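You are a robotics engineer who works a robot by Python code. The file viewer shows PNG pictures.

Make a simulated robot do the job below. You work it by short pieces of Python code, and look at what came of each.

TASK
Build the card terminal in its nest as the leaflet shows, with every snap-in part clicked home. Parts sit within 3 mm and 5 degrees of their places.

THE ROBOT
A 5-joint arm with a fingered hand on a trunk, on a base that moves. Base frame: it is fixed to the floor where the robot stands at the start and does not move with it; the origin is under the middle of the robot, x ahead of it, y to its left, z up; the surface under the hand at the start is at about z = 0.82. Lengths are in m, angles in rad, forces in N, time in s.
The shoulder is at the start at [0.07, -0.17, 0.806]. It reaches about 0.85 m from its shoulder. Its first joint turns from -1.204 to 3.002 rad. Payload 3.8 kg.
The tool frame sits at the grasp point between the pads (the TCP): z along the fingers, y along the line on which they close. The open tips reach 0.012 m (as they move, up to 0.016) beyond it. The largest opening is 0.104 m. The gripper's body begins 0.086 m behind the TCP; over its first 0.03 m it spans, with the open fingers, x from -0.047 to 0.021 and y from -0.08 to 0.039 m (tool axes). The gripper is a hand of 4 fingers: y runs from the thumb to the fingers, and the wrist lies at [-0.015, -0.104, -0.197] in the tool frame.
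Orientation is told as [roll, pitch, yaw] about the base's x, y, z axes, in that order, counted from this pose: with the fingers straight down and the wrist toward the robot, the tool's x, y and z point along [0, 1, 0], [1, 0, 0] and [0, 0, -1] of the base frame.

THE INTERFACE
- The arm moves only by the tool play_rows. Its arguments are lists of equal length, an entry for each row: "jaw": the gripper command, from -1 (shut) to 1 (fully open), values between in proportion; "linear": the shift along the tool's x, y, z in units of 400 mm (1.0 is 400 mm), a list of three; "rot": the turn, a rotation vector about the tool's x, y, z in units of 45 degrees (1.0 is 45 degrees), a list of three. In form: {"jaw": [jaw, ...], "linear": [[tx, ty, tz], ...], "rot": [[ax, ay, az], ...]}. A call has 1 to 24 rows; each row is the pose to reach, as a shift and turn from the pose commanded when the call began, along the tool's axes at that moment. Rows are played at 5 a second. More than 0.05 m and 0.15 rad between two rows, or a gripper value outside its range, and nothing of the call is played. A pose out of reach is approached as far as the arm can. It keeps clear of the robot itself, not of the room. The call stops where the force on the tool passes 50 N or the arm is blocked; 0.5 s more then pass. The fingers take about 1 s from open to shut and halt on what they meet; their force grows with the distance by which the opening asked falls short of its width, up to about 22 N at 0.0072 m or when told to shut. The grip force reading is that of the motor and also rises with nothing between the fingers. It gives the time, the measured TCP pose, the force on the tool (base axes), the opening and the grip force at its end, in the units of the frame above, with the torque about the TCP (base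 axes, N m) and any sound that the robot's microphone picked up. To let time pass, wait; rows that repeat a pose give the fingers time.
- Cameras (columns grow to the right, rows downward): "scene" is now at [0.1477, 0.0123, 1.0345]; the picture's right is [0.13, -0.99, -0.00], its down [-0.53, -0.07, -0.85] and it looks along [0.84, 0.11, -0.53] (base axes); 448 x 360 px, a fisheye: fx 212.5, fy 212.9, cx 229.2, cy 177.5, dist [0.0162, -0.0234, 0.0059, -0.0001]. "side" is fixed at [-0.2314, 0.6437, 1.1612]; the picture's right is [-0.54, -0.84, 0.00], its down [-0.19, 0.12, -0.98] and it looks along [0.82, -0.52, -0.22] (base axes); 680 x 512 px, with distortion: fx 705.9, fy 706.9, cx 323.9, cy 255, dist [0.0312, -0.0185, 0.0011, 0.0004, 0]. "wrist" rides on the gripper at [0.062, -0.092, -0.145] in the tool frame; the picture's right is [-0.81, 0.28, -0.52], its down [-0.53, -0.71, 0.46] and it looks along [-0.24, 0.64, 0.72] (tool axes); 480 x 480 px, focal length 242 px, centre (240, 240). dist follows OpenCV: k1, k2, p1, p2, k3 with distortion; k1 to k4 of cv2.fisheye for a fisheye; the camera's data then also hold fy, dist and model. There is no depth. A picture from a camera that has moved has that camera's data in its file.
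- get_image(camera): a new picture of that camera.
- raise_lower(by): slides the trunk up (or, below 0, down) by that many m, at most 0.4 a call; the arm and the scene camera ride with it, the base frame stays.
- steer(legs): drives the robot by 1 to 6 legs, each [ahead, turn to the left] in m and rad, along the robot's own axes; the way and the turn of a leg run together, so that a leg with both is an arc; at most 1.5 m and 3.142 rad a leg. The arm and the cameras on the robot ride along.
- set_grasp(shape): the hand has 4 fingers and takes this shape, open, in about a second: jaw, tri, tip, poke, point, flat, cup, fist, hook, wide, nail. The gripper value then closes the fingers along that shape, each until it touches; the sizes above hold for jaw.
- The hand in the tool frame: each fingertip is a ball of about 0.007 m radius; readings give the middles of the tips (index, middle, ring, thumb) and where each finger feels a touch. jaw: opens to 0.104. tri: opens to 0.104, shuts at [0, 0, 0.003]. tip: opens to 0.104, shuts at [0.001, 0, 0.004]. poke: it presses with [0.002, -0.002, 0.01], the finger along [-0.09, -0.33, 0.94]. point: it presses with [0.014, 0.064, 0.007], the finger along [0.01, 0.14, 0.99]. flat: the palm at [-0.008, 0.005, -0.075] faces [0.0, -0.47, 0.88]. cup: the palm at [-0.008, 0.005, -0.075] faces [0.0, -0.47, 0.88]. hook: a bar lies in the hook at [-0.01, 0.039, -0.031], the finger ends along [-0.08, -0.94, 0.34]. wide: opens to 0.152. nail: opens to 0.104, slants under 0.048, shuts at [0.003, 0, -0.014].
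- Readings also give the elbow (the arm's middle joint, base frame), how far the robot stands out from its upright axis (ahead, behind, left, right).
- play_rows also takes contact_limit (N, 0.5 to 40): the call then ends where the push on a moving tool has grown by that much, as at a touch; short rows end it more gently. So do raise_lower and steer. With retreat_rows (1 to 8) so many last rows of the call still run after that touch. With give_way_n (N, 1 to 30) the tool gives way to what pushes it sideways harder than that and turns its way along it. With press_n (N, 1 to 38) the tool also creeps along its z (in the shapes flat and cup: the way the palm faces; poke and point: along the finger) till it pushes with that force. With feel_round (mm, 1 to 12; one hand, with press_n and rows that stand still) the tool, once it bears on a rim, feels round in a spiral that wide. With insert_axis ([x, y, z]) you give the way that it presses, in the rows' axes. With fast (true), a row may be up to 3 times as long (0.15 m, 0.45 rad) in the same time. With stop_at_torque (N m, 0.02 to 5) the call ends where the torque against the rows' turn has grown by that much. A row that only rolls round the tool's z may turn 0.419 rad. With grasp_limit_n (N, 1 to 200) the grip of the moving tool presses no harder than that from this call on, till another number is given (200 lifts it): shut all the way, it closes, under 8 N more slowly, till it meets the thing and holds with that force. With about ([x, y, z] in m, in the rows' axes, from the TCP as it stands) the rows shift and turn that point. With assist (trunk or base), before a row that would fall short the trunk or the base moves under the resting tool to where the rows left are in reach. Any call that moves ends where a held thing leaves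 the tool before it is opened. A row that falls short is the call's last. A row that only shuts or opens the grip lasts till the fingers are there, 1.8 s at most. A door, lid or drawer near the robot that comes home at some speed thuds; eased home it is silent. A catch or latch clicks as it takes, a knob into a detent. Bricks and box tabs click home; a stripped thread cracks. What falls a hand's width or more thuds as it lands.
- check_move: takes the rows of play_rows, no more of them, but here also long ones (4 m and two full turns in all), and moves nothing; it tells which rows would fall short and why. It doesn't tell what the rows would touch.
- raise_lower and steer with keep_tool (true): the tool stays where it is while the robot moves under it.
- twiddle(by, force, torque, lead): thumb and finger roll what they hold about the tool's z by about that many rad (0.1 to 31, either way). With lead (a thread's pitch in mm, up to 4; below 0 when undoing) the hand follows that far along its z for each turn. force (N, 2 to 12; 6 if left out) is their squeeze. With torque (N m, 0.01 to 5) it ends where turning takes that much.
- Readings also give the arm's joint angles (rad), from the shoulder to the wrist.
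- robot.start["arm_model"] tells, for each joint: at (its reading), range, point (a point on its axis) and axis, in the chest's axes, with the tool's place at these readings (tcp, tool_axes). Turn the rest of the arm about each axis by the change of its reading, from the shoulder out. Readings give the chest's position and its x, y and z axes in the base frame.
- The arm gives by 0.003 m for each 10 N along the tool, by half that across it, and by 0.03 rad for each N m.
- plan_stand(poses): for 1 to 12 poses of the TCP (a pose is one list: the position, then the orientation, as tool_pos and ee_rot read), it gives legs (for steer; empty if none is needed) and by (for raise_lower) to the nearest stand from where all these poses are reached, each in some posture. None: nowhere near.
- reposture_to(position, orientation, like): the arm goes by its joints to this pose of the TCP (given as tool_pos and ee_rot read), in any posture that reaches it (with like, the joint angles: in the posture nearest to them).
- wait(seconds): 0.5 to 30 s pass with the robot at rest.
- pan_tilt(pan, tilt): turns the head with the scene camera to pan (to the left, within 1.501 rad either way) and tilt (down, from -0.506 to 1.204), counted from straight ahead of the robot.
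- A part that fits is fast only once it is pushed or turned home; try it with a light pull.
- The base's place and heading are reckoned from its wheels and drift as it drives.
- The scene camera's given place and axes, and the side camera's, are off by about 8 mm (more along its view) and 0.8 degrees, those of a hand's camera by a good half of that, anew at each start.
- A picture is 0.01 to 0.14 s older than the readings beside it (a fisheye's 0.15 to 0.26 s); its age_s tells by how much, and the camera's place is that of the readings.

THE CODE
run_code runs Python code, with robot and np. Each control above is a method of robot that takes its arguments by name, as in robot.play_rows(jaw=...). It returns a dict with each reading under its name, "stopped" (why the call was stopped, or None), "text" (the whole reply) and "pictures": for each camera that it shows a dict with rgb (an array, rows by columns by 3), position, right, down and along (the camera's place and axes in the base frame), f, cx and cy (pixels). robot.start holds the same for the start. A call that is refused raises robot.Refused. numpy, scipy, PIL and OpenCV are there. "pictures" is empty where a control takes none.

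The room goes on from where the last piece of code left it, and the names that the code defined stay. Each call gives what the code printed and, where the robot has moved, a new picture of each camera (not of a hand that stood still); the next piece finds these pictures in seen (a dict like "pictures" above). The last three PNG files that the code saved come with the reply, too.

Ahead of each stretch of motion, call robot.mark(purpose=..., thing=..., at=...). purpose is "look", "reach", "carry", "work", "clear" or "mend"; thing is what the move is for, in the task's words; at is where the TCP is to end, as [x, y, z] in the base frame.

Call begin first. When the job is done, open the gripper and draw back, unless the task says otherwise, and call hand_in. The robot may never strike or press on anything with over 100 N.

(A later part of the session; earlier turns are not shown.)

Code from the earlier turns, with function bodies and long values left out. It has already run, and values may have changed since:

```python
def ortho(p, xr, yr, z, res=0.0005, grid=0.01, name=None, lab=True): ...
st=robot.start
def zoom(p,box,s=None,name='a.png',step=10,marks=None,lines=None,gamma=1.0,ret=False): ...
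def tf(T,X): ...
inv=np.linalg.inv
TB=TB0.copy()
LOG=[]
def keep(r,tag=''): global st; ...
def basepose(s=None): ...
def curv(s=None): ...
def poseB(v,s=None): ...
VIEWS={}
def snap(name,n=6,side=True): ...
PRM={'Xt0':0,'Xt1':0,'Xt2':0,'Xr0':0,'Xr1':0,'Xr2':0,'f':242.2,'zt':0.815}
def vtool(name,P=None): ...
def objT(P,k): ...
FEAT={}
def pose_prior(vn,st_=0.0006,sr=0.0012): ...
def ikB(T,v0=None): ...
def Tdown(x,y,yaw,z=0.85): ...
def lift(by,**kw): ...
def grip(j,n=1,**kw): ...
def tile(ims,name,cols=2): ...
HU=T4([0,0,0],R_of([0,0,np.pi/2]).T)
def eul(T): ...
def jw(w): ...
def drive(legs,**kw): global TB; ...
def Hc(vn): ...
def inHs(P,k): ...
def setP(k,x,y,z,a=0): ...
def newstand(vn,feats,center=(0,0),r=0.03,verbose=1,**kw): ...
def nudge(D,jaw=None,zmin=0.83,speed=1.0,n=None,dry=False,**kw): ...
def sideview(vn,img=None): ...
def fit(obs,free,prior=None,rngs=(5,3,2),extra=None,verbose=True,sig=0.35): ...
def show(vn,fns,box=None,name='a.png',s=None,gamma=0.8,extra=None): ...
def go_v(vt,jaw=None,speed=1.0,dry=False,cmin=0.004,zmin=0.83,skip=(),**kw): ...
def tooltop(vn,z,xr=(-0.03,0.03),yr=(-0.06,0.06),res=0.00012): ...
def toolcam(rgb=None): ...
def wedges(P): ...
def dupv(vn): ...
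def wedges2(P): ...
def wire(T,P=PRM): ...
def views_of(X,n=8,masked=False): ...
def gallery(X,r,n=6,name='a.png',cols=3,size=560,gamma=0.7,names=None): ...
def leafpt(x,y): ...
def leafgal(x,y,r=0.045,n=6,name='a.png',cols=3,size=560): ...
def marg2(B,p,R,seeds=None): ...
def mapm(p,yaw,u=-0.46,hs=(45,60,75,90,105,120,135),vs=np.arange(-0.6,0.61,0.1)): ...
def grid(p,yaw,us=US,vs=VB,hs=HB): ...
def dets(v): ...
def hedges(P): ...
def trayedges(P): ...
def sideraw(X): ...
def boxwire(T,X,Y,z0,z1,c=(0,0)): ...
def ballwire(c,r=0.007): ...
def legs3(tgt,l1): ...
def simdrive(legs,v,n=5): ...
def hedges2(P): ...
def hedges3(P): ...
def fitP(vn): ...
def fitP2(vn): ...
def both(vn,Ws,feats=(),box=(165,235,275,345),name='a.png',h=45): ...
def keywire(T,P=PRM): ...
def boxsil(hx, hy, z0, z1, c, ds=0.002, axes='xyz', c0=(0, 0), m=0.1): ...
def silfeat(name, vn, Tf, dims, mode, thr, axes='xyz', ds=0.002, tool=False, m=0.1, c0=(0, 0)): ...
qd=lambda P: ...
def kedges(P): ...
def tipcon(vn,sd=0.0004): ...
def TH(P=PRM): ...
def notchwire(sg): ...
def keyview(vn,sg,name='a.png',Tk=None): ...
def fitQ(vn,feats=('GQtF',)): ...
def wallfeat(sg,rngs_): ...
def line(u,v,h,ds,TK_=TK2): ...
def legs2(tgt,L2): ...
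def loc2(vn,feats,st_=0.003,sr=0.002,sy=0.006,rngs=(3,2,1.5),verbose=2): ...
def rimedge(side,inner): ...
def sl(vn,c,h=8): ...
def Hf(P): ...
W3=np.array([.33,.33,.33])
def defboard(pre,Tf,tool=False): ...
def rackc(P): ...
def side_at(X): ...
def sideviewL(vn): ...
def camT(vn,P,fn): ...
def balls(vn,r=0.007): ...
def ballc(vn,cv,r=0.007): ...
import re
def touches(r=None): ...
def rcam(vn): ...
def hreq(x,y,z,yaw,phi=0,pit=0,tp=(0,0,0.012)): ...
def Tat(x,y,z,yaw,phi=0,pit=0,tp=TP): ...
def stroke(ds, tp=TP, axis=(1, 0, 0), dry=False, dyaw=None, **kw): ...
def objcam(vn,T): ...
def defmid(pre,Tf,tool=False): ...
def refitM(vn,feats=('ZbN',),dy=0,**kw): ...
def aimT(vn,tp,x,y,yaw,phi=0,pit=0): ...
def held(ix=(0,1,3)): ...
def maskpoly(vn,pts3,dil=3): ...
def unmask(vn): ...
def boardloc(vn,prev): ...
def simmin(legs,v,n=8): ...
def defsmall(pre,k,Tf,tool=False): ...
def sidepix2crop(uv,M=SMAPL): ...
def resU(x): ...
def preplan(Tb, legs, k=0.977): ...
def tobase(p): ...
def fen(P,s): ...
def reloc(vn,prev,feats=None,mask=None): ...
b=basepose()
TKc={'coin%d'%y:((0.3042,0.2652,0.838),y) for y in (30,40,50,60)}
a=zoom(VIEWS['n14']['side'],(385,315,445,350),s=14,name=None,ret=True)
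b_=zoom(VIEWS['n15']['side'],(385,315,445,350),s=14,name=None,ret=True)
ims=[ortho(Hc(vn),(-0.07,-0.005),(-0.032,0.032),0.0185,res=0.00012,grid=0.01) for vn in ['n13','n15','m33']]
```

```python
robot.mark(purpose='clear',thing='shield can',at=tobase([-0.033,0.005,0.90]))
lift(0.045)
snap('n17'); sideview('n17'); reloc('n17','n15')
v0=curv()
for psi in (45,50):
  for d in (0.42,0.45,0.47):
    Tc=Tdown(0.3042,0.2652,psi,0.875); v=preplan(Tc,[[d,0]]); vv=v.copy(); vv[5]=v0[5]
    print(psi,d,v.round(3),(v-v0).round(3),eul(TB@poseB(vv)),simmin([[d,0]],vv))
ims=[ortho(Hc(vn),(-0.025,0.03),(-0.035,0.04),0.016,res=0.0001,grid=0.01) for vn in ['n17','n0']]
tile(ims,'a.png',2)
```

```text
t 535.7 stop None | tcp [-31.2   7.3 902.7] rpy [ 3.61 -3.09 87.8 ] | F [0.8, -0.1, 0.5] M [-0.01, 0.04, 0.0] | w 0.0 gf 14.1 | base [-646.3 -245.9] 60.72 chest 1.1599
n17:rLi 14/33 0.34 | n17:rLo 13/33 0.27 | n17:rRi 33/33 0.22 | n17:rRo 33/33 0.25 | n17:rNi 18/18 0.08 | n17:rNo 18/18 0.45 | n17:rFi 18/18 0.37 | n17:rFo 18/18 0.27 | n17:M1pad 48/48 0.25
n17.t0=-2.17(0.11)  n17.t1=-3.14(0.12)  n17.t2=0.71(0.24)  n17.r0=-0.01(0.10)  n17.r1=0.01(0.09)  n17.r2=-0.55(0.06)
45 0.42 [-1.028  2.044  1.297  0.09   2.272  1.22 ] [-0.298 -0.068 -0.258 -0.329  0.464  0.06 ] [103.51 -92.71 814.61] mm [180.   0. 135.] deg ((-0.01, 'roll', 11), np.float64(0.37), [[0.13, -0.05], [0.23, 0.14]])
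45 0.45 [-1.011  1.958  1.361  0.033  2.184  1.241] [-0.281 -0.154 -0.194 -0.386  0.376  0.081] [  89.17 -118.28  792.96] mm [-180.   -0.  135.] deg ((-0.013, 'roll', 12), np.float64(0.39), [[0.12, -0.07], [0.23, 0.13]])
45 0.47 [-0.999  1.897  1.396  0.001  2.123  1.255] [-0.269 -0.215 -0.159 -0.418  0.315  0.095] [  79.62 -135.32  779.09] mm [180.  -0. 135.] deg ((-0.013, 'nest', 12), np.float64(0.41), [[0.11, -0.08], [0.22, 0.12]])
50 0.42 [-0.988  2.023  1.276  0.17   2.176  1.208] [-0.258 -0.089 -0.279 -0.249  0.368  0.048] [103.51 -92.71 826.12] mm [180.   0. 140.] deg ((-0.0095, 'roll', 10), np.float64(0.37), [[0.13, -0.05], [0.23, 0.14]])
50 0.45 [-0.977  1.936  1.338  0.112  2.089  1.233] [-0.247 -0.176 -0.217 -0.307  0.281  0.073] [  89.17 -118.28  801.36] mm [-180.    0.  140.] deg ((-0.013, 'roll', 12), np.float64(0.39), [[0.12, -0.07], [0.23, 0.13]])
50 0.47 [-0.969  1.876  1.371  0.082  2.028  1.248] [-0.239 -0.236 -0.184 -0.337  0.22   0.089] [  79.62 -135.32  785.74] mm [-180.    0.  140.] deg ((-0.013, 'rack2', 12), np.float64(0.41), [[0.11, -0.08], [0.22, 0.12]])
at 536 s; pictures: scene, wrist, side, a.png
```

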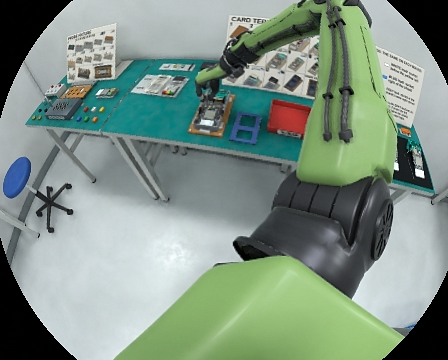

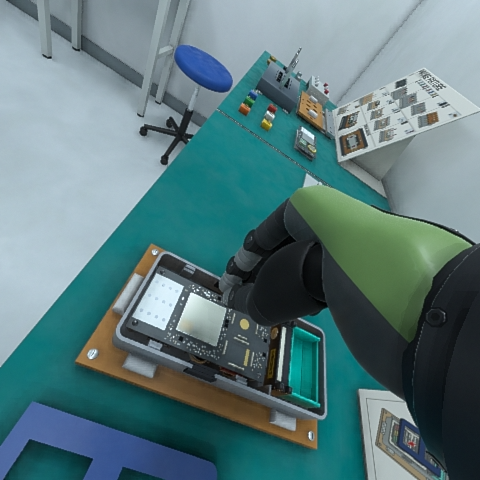

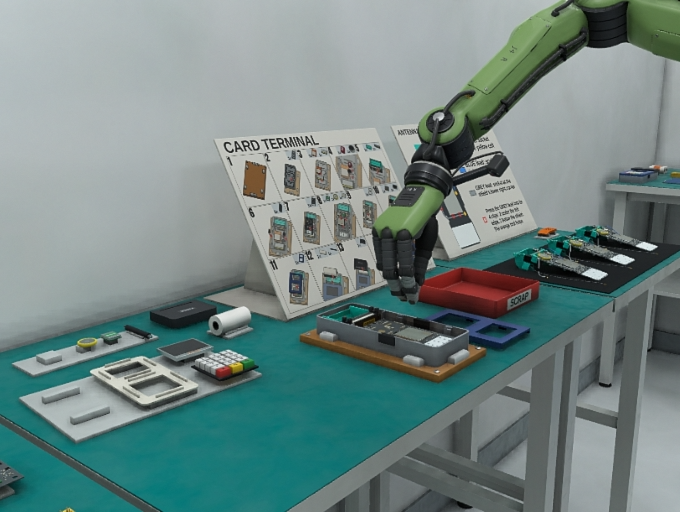

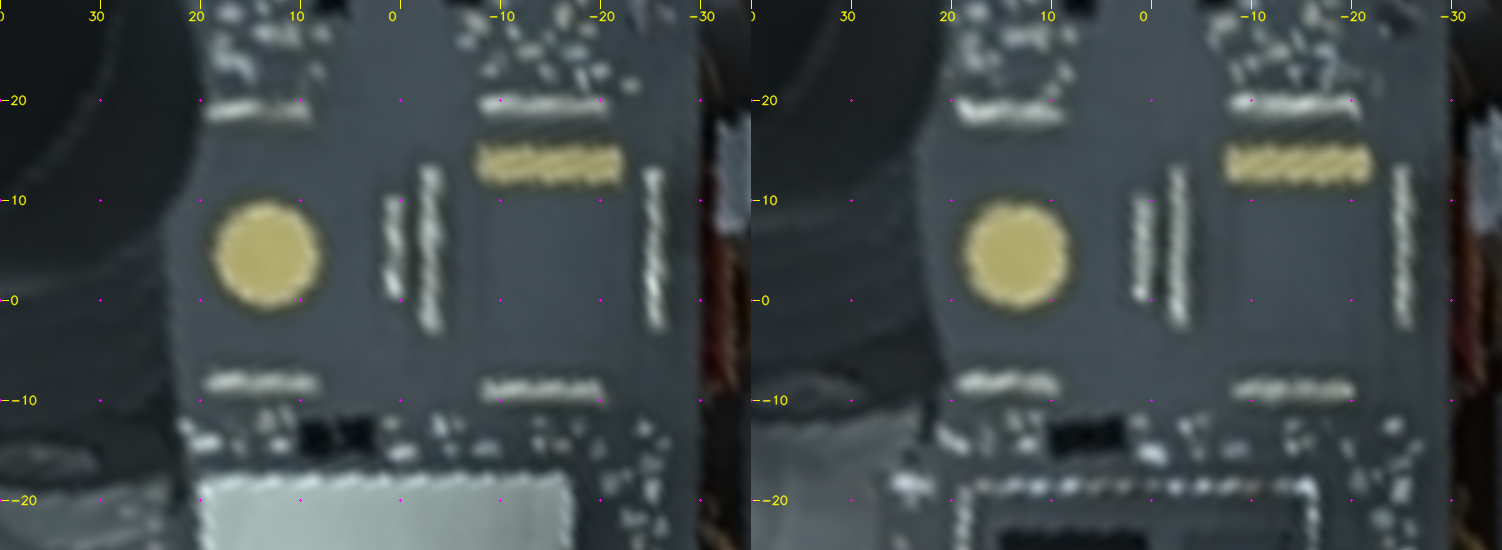

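```python
Tc=Tdown(0.3042,0.2652,48,0.878); v=preplan(Tc,[[0.44,0]]); v0=curv(); print(v.round(3))
vv=v0.copy(); vv[5]=v[5]; c=simmin([[0.44,0]],vv); print(c); assert c[0][0]>0.01
robot.mark(purpose='reach',thing='coin cell',at=[0.69,0.44,0.838])
lift(v[5]-v0[5]); drive([[0.44,0]])
snap('o0')
v=ikB(inv(TB)@Tc); print(v.round(3)); print(eul(go_v(v,dry=True)))
```

```text
[-0.994  1.973  1.329  0.097  2.155  1.232]
((0.1209, 'housing', 10), np.float64(0.39), [[-0.0, 0.05], [0.1, 0.25]])
t 537.2 stop None | tcp [-31.5   6.5 973.8] rpy [ 3.61 -3.09 87.8 ] | F [-0.2, -1.1, -0.1] M [-0.03, 0.02, -0.01] | w 0.0 gf 13.8 | base [-646.2 -245.9] 60.72 chest 1.2316
odometry [-432.0222  133.2503] 60.750463956978344 commanded -431.0290975355886 137.89543676483885 60.7218172782252
t 540.0 stop None | tcp [184.9 381.2 976.1] rpy [ 3.72 -3.04 87.39] | F [-0.4, -0.7, 0.4] M [0.01, -0.01, 0.02] | w 0.0 gf 14.4 | base [-432.   133.3] 60.33 chest 1.2317
[-0.991  1.969  1.348  0.083  2.145  1.234]
rows 7 z min 0.8743 max 0.9647 end 0.8743 (0.0278, 'wall', 9) every row is in reach
[304.2  265.2  874.32] mm [-180.   -0.  138.] deg
at 540 s; pictures: scene, wrist, side
```

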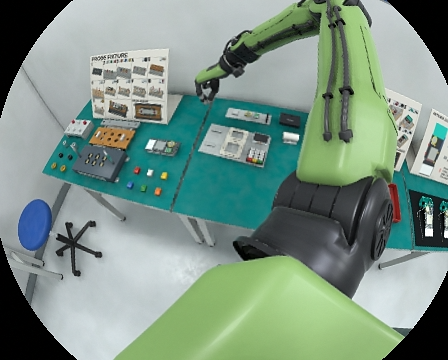

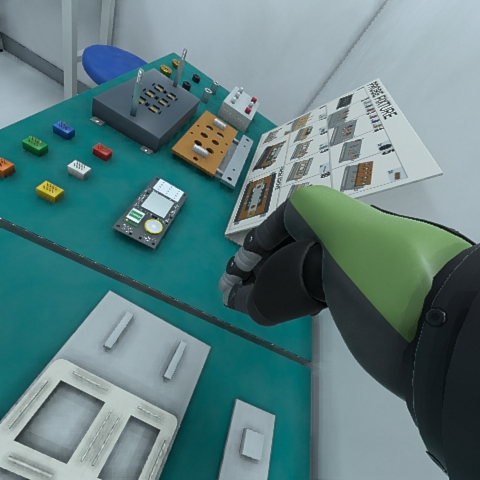

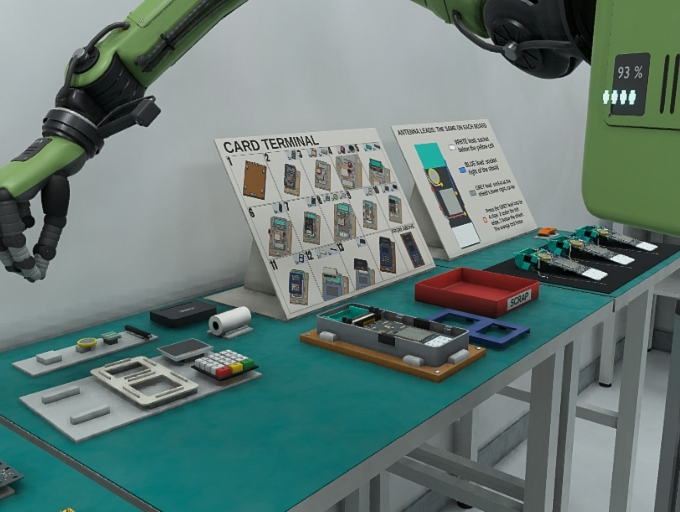

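```python
fs=['ZtL','ZtF','YtF','YtL','YbN','FtL','FtF','FfF','FfL']
newstand('o0',fs,center=(0.2,0.35))
Tc=Tat(0.3042,0.2652,0.874,48,0,-0.3,tp=(0,0.0012,0.004)); v=ikB(inv(TB)@Tc)
print(eul(go_v(v,dry=True)))
go_v(v,jaw=jw(0.028),zmin=0.86)
snap('o1'); sideviewL('o1')
vp=pose_prior('o1',0.004,0.002); vp['o1.r2']=(0,0.008)
fit([('o1',f) for f in ['YtF','YtL','YbN','Alab','Oin','ZtF','FtF']],list(vp),vp,rngs=(5,4,3,2),verbose=2)
show('o1',['YtF','YtL','YbN','Alab','Oin','Oout','ZtF','FtF'],name='a.png',box=(120,200,340,420))
```

```text
coarse 22.489442948321905 [-2. -6.  0.] -0.5
o0:ZtL 30/30 0.18 | o0:ZtF 16/30 0.22 | o0:YtF 11/36 0.09 | o0:YtL 12/12 0.19 | o0:YbN 13/36 0.24 | o0:FtL 22/22 0.21 | o0:FtF 5/12 1.04 | o0:FfF 8/10 0.52 | o0:FfL 8/8 0.35
S15x=-0.38(1.12)  S15y=-0.50(0.90)  S15h=-0.11(0.11)
base [-428.3  134.1] 60.72
rows 7 z min 0.8683 max 0.9642 end 0.8683 (0.0289, 'wall', 9) every row is in reach
[303.38 264.29 868.27] mm [179.7  -0.  138. ] deg
rows 7 z min 0.8683 max 0.9642 end 0.8683 (0.0289, 'wall', 9) every row is in reach
t 541.8 stop None | tcp [303.  263.5 869. ] rpy [ 0.06 -0.46 47.84] | F [0.3, -0.1, -0.2] M [0.0, -0.02, -0.03] | w 0.027 gf 0.1 | base [-428.3  134.7] 60.65 chest 1.2313
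   >> joints allow a turn about the tool's z of: [0.0, 0.0]
o1:YtF 21/36 0.10 | o1:YtL 12/12 0.17 | o1:YbN 35/36 0.28 | o1:Alab 18/24 0.35 | o1:Oin 16/24 0.16 | o1:ZtF 26/30 0.15 | o1:FtF 0/12 0.00
o1.t0=0.38(0.11)  o1.t1=2.02(0.17)  o1.t2=-0.41(0.22)  o1.r0=-0.06(0.10)  o1.r1=-0.01(0.11)  o1.r2=-0.03(0.06)
at 542 s; pictures: scene, wrist, side, a.png
```

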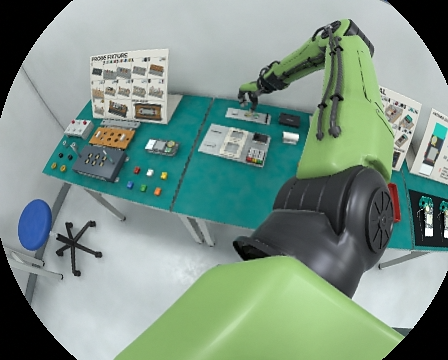

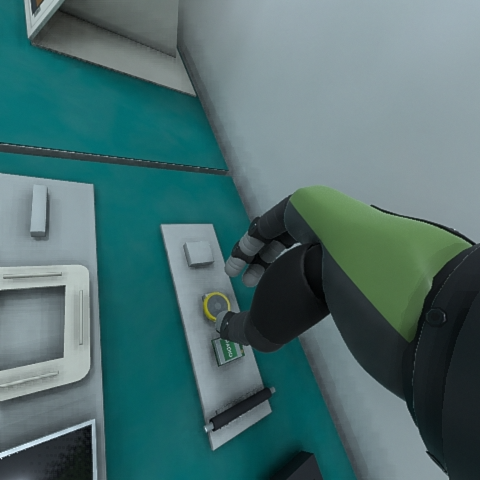

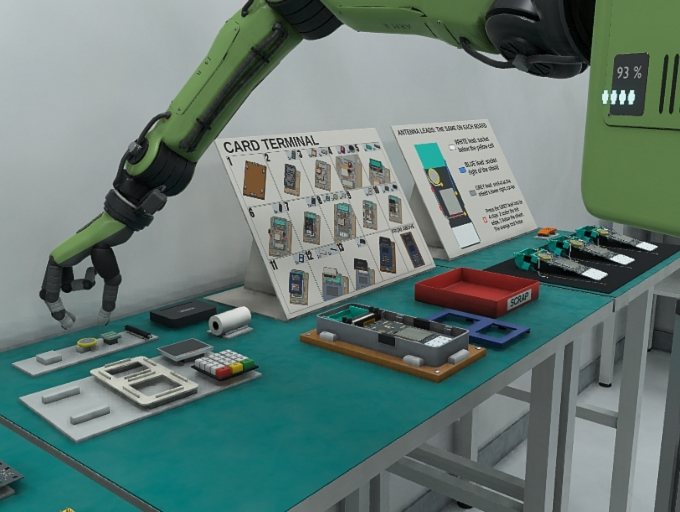

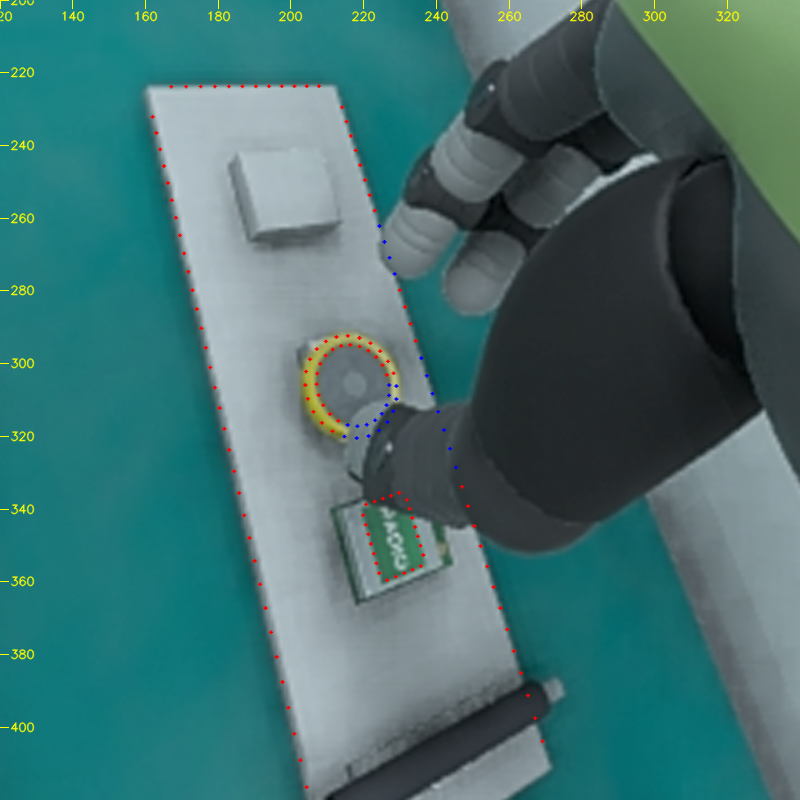

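```python
fit([(v,'Oin') for v in ['o1','n3','n8']]+[('o1','Oout')],['Ox','Oy','Oz','Ori','OR'],{'Oz':(0.8342,0.0005)},rngs=(2,1.5),verbose=2)
print(eul(inv(HU)@inv(vtool('o1'))@objT(PRM,'O')), st['fingertips'])
T=vtool('o1'); 
for q in st['fingertips']: print((tf(T,np.array(q))*1000).round(1))
```

```text
o1:Oin 16/24 0.39 | n3:Oin 24/24 0.13 | n8:Oin 24/24 0.25 | o1:Oout 16/24 0.35
Ox=304.22(0.20)  Oy=265.35(0.11)  Oz=834.33(0.43)  Ori=9.89(0.06)  OR=12.74(0.17)
[  0.78   0.2  -34.26] mm [-0.32  0.27 42.19] deg [[0.0085, 0.021, 0.0036], [-0.0085, 0.0202, 0.0041], [-0.0247, -0.0069, -0.0543], [0.0003, -0.0212, 0.0031]]
[311.2 286.8 865.1]
[323.2 274.8 864.6]
[316.8 243.5 922.8]
[288.9 250.  865.3]
at 542 s; pictures: none, as the robot has not moved
```

```python
lift(-0.019,contact_limit=2)
snap('o2'); sideviewL('o2')
def relocR(vn,prev,fs,rngs=(3,2,1.5)):
    for k in pose_prior(vn): PRM[k]=PRM.get(k.replace(vn,prev),0)
    vp={k:(PRM[k],s_) for k,(m_,s_) in pose_prior(vn,0.002,0.002).items()}; vp[vn+'.r2']=(PRM[vn+'.r2'],0.005)
    fit([(vn,f) for f in fs],list(vp),vp,rngs=rngs,verbose=2)
relocR('o2','o1',['YtF','YtL','YbN','Alab','Oin','Oout','ZtF'])
print(eul(inv(HU)@inv(vtool('o2'))@objT(PRM,'O')))
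show('o2',['Alab','Oin','Oout'],name='a.png',box=(190,250,280,370))
zoom(VIEWS['o2']['side'],(40,300,140,370),name='b.png')
```

```text
t 543.5 stop None | tcp [303.4 264.3 850. ] rpy [-0.06 -0.29 48.07] | F [-0.3, -0.1, -0.2] M [0.01, -0.03, -0.01] | w 0.027 gf 0.0 | base [-428.4  134.7] 60.65 chest 1.2134
o2:YtF 15/36 0.15 | o2:YtL 12/12 0.23 | o2:YbN 34/36 0.33 | o2:Alab 14/24 0.12 | o2:Oin 13/24 0.16 | o2:Oout 13/24 0.35 | o2:ZtF 25/30 0.15
o2.t0=1.52(0.09)  o2.t1=2.10(0.12)  o2.t2=0.45(0.19)  o2.r0=-0.11(0.09)  o2.r1=-0.02(0.11)  o2.r2=-0.18(0.06)
[  0.2   -1.3  -16.11] mm [-0.06  0.26 42.11] deg
at 544 s; pictures: scene, wrist, side, a.png, b.png
```

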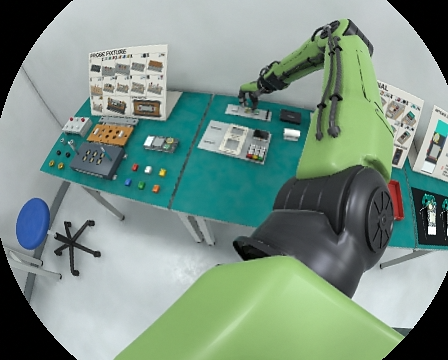

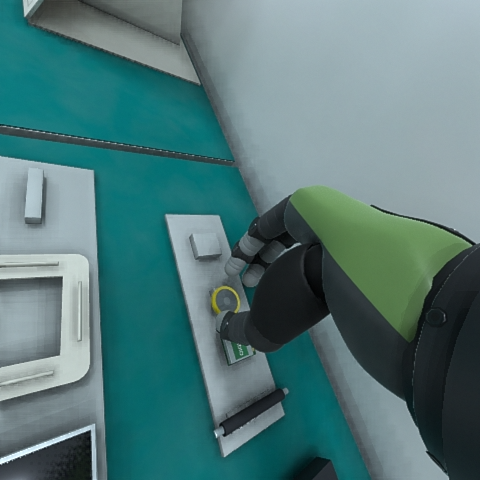

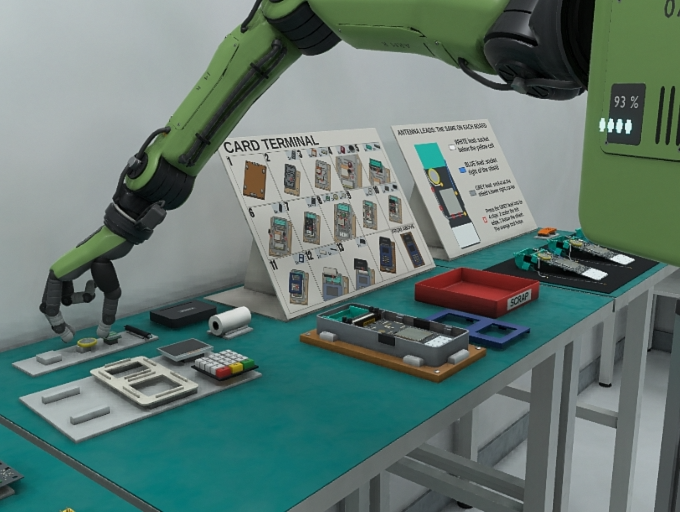

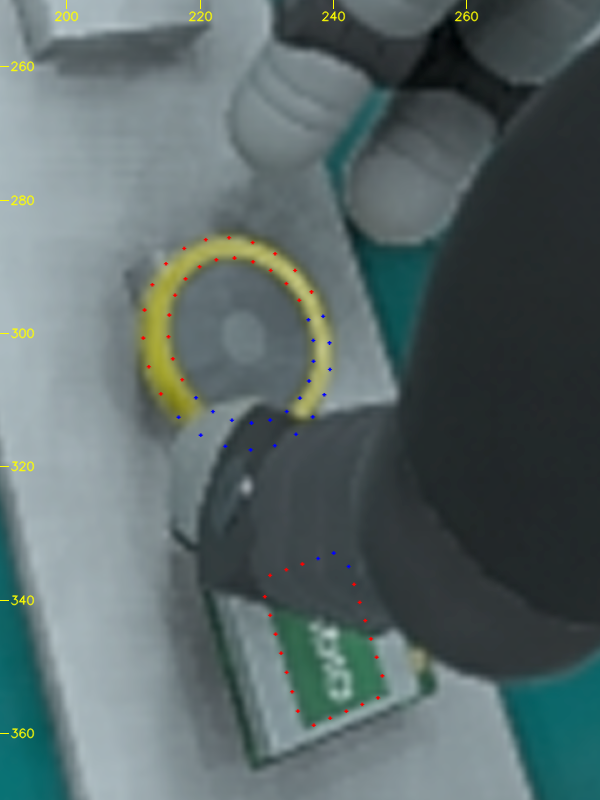

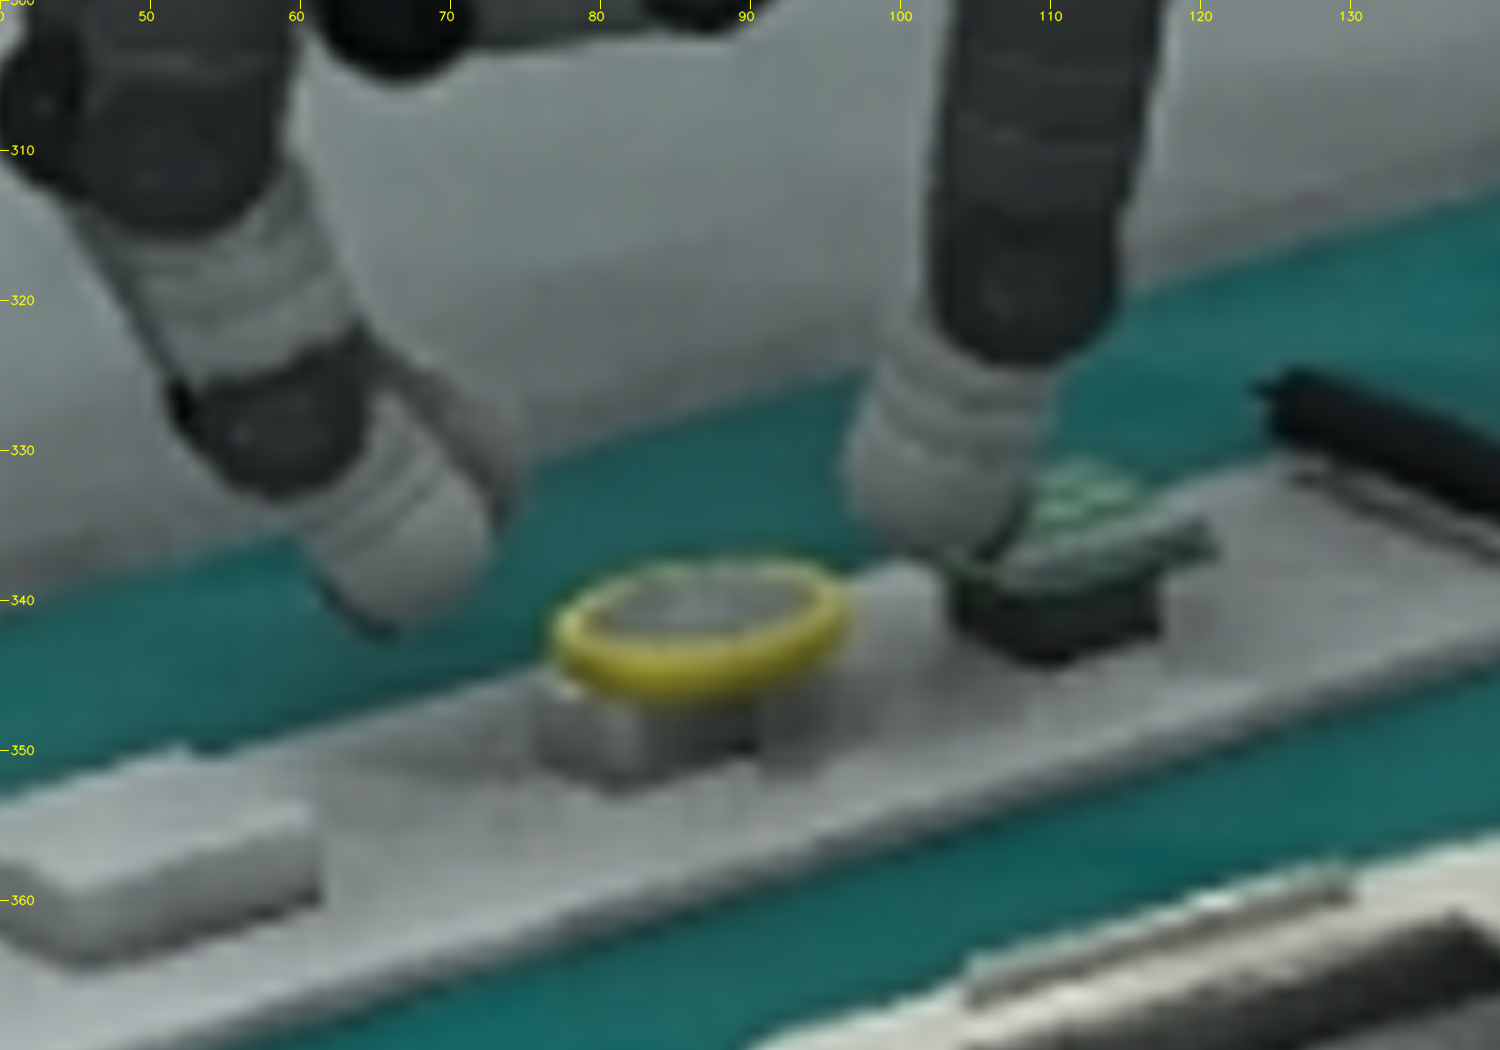

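```python
D=aimT('o2',(0,0.0006,0.004),PRM['Ox'],PRM['Oy'],48,0,-0.2)
dz=nudge(D,dry=True); nudge(D)
lift(-(0.0161-0.0017+dz),contact_limit=2); print(touches())
snap('o3'); relocR('o3','o2',['YtF','YtL','YbN','Alab','Oin','Oout','ZtF'])
print(eul(inv(HU)@inv(vtool('o3'))@objT(PRM,'O')))
show('o3',['Alab','Oin','Oout'],name='a.png',box=(190,250,280,370))
zoom(VIEWS['o3']['side'],(40,300,140,370),name='b.png')
```

```text
nudge mm [-1.06 -1.55 -1.01] chest off -0.3
nudge mm [-1.06 -1.55 -1.01] chest off -0.3
t 544.2 stop None | tcp [301.9 263.2 849.9] rpy [ 0.   -0.34 48.01] | F [-0.2, -0.1, -0.2] M [0.0, -0.01, -0.02] | w 0.027 gf 0.1 | base [-428.5  135.1] 60.61 chest 1.2134
   >> joints allow a turn about the tool's z of: [0.0, 0.0]
t 545.6 stop None | tcp [302.5 263.6 837.1] rpy [ 0.   -0.34 48.01] | F [0.6, 0.6, -0.2] M [0.01, 0.0, 0.02] | w 0.027 gf 0.1 | base [-428.5  135.4] 60.59 chest 1.1993
[None, None, None, None]
o3:YtF 14/36 0.14 | o3:YtL 12/12 0.16 | o3:YbN 35/36 0.44 | o3:Alab 3/24 1.11 | o3:Oin 11/24 0.16 | o3:Oout 9/24 0.32 | o3:ZtF 25/30 0.14
o3.t0=1.14(0.09)  o3.t1=1.66(0.16)  o3.t2=-1.11(0.20)  o3.r0=-0.17(0.09)  o3.r1=-0.03(0.11)  o3.r2=-0.09(0.06)
[ 0.38  0.48 -1.66] mm [-0.09  0.26 42.08] deg
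at 546 s; pictures: scene, wrist, side, a.png, b.png
```

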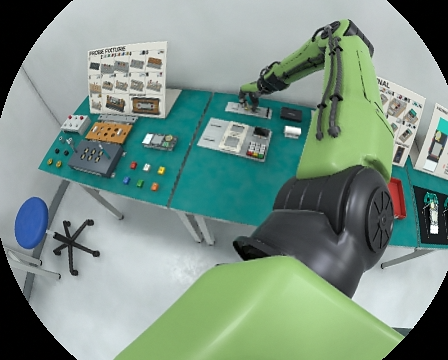

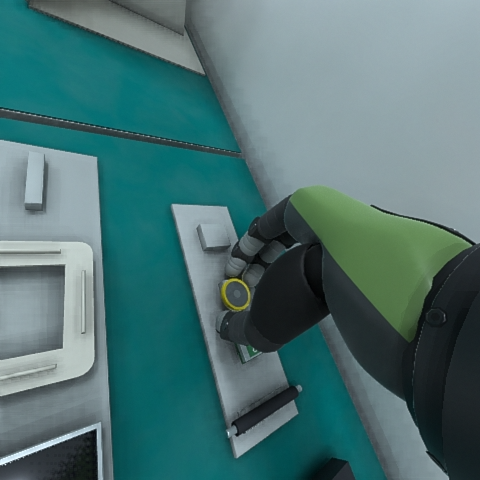

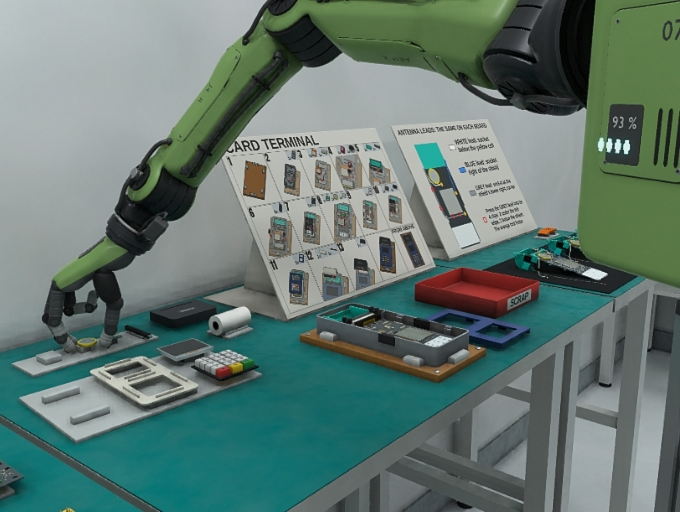

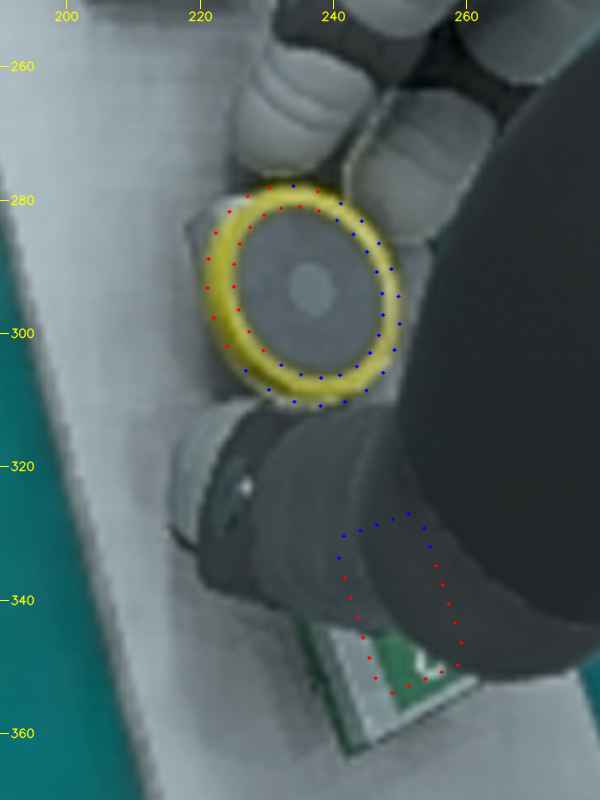

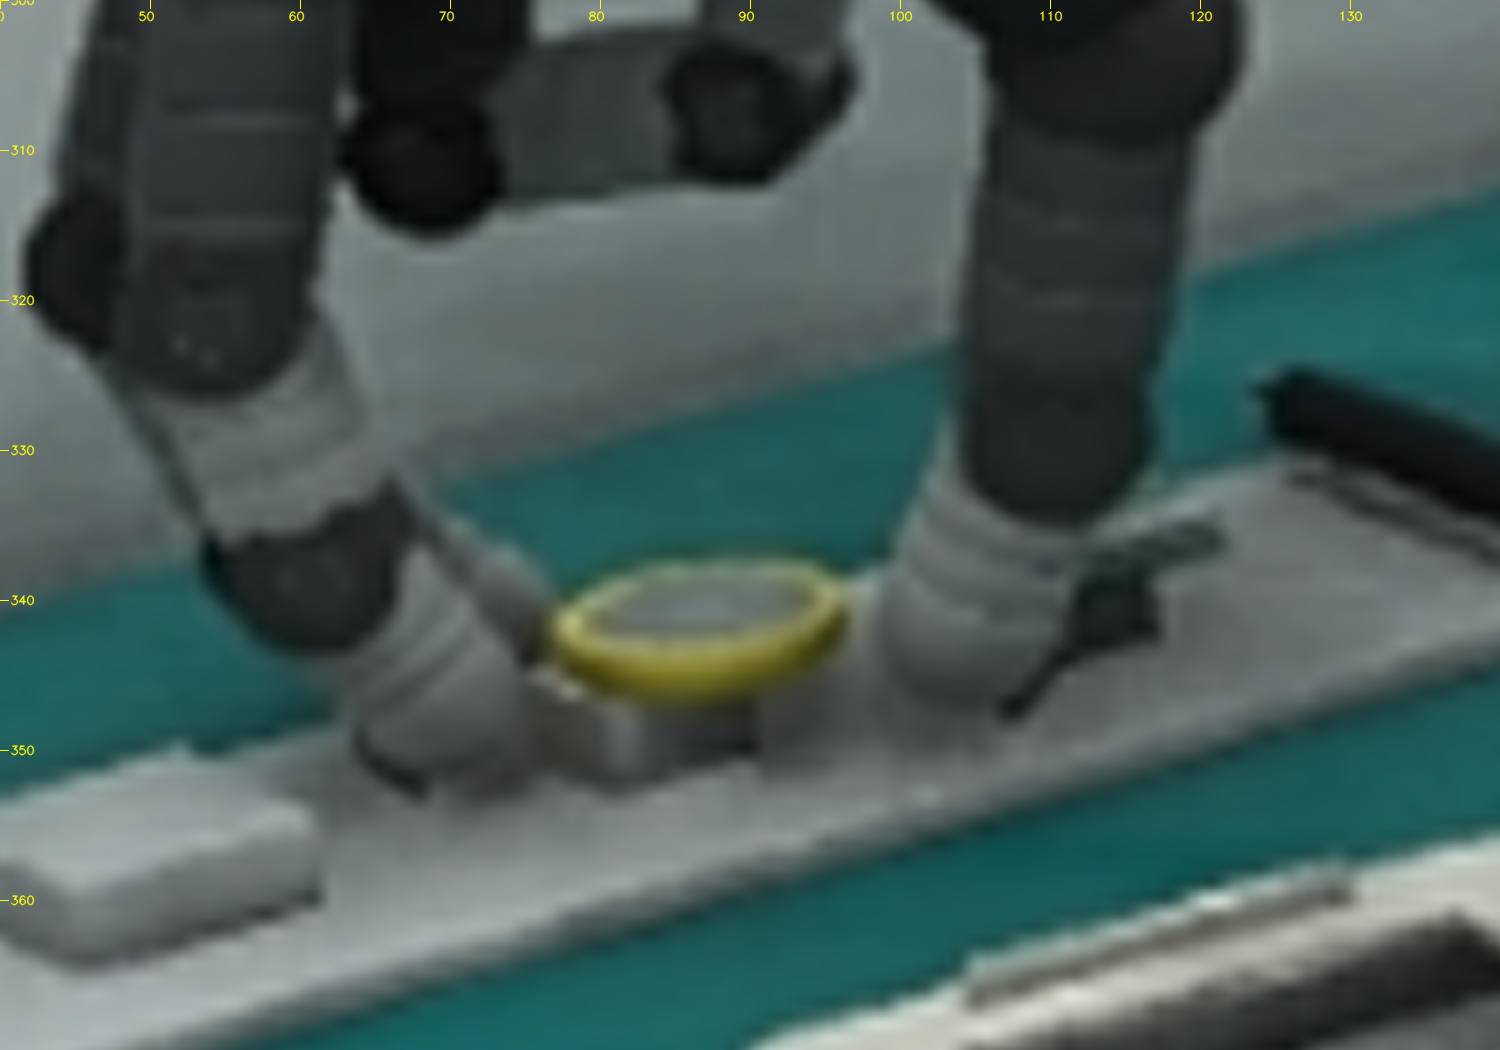

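```python
grip(-1,1,grasp_limit_n=3); print(touches())
r=keep(robot.wait(seconds=0.5),'wait'); print(touches(),r['grip_force'],r['gripper_width'],r['fingertips'])
snap('o4')
zoom(VIEWS['o4'],(190,250,280,370),name='a.png',s=8)
zoom(VIEWS['o4']['side'],(40,300,140,370),name='b.png')
```

```text
t 546.6 stop None | tcp [302.4 263.7 837. ] rpy [ 0.   -0.34 48.01] | F [0.1, 0.0, 1.1] M [0.0, 0.01, -0.01] | w 0.0175 gf 2.5 | base [-428.6  135.5] 60.6 chest 1.1994
   >> mean force: [0.26, 0.48, 0.27]
   >> touch: [[0.0056, 0.011, 0.0049], [-0.006, 0.0102, 0.0042], -, [0.0013, -0.0138, 0.0042]]
   >> joints allow a turn about the tool's z of: [0.0, 0.0]
   tips [[0.0093, 0.015, 0.0051], [-0.0083, 0.016, 0.0046], [-0.0251, -0.0074, -0.058], [0.0004, -0.0171, 0.0032]]
[[0.0056, 0.011, 0.0049], [-0.006, 0.0102, 0.0042], None, [0.0013, -0.0138, 0.0042]]
[[0.0074, 0.0105, 0.0049], [-0.0058, 0.0111, 0.0039], None, [0.0011, -0.0132, 0.004]] 2.3 0.0164 [[0.0086, 0.0152, 0.0038], [-0.0083, 0.016, 0.0046], [-0.0247, -0.0065, -0.0599], [0.0004, -0.0171, 0.0032]]
at 547 s; pictures: scene, wrist, side, a.png, b.png
```

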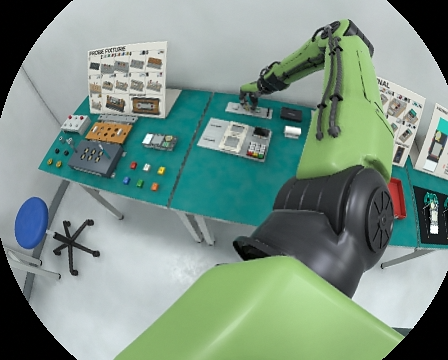

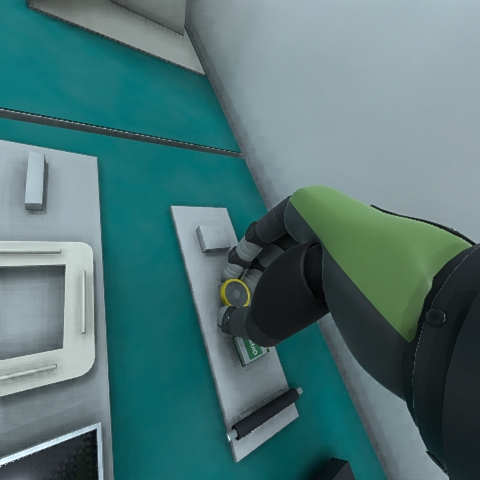

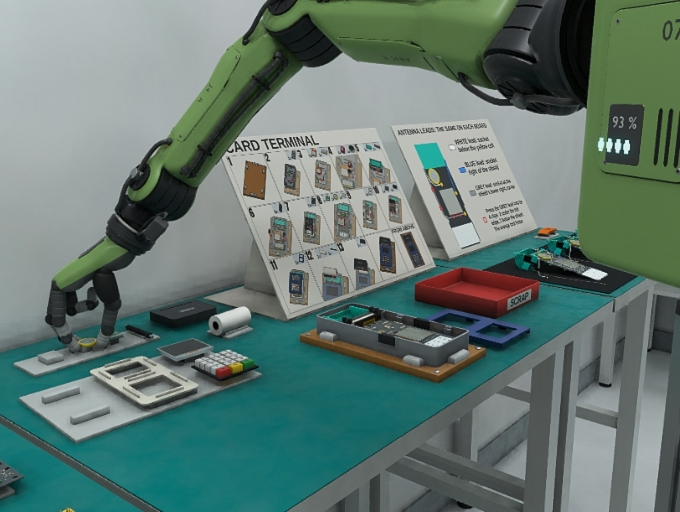

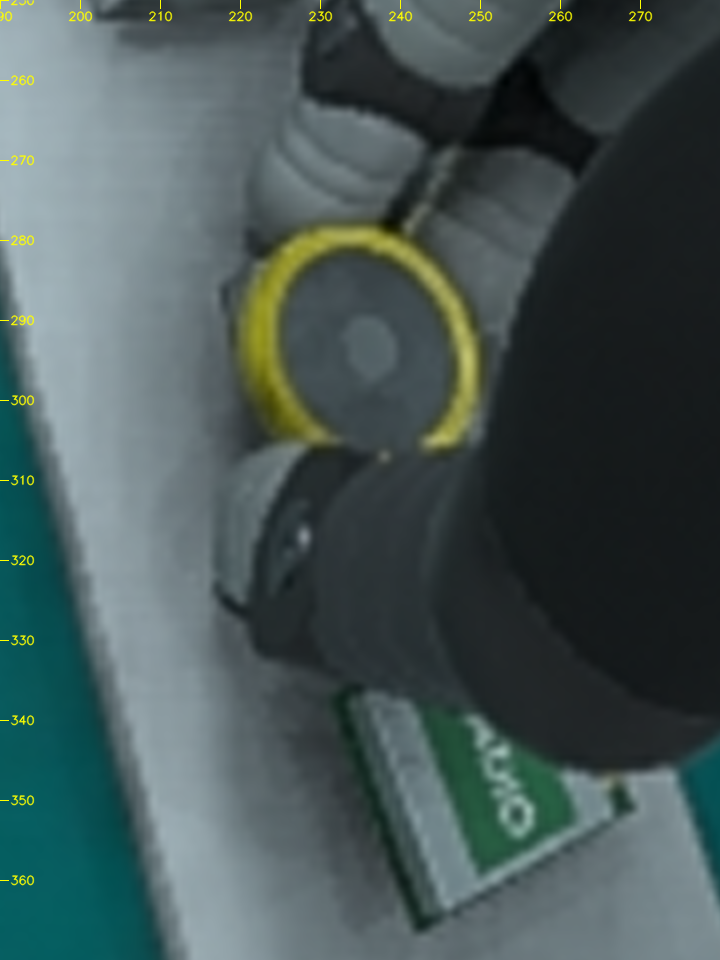

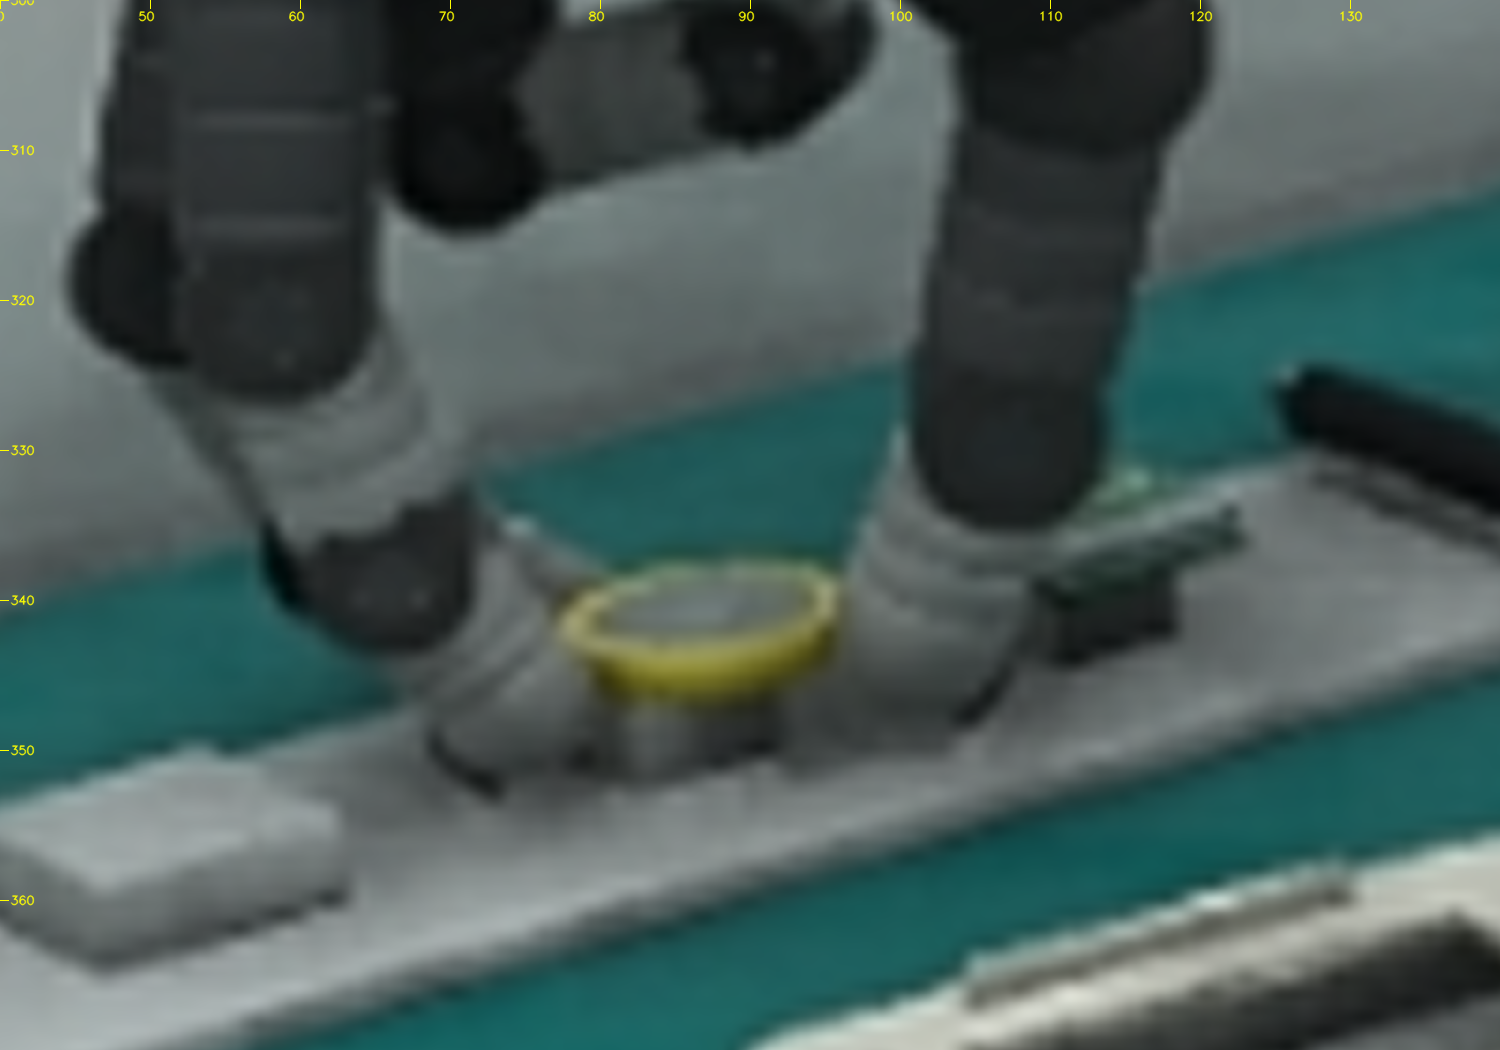

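```python
robot.mark(purpose='carry',thing='coin cell',at=[0.49,0.11,0.86])
lift(0.008); print(touches())
r=keep(robot.wait(seconds=0.8),'wait'); print(touches(),r['grip_force'],r['gripper_width'],r['fingertips'])
snap('o5'); sideviewL('o5')
zoom(VIEWS['o5'],(190,250,280,370),name='a.png',s=8)
zoom(VIEWS['o5']['side'],(40,300,140,370),name='b.png')
```

```text
t 548.0 stop None | tcp [302.8 263.4 843.8] rpy [ 0.   -0.34 48.01] | F [0.7, 0.5, 0.1] M [0.0, 0.01, -0.01] | w 0.0166 gf 2.9 | base [-428.5  135.7] 60.59 chest 1.2078
   >> touch: [[0.0067, 0.0097, 0.0044], [-0.0064, 0.0114, 0.0041], -, [-0.0008, -0.0123, 0.0024]]
[[0.0067, 0.0097, 0.0044], [-0.0064, 0.0114, 0.0041], None, [-0.0008, -0.0123, 0.0024]]
[[0.007, 0.0097, 0.0038], [-0.0061, 0.0113, 0.0033], None, [0.0002, -0.0118, 0.0035]] 2.8 0.0166 [[0.0086, 0.0152, 0.0038], [-0.0083, 0.016, 0.0046], [-0.0247, -0.0065, -0.0599], [0.0004, -0.0171, 0.0032]]
at 549 s; pictures: scene, wrist, side, a.png, b.png
```

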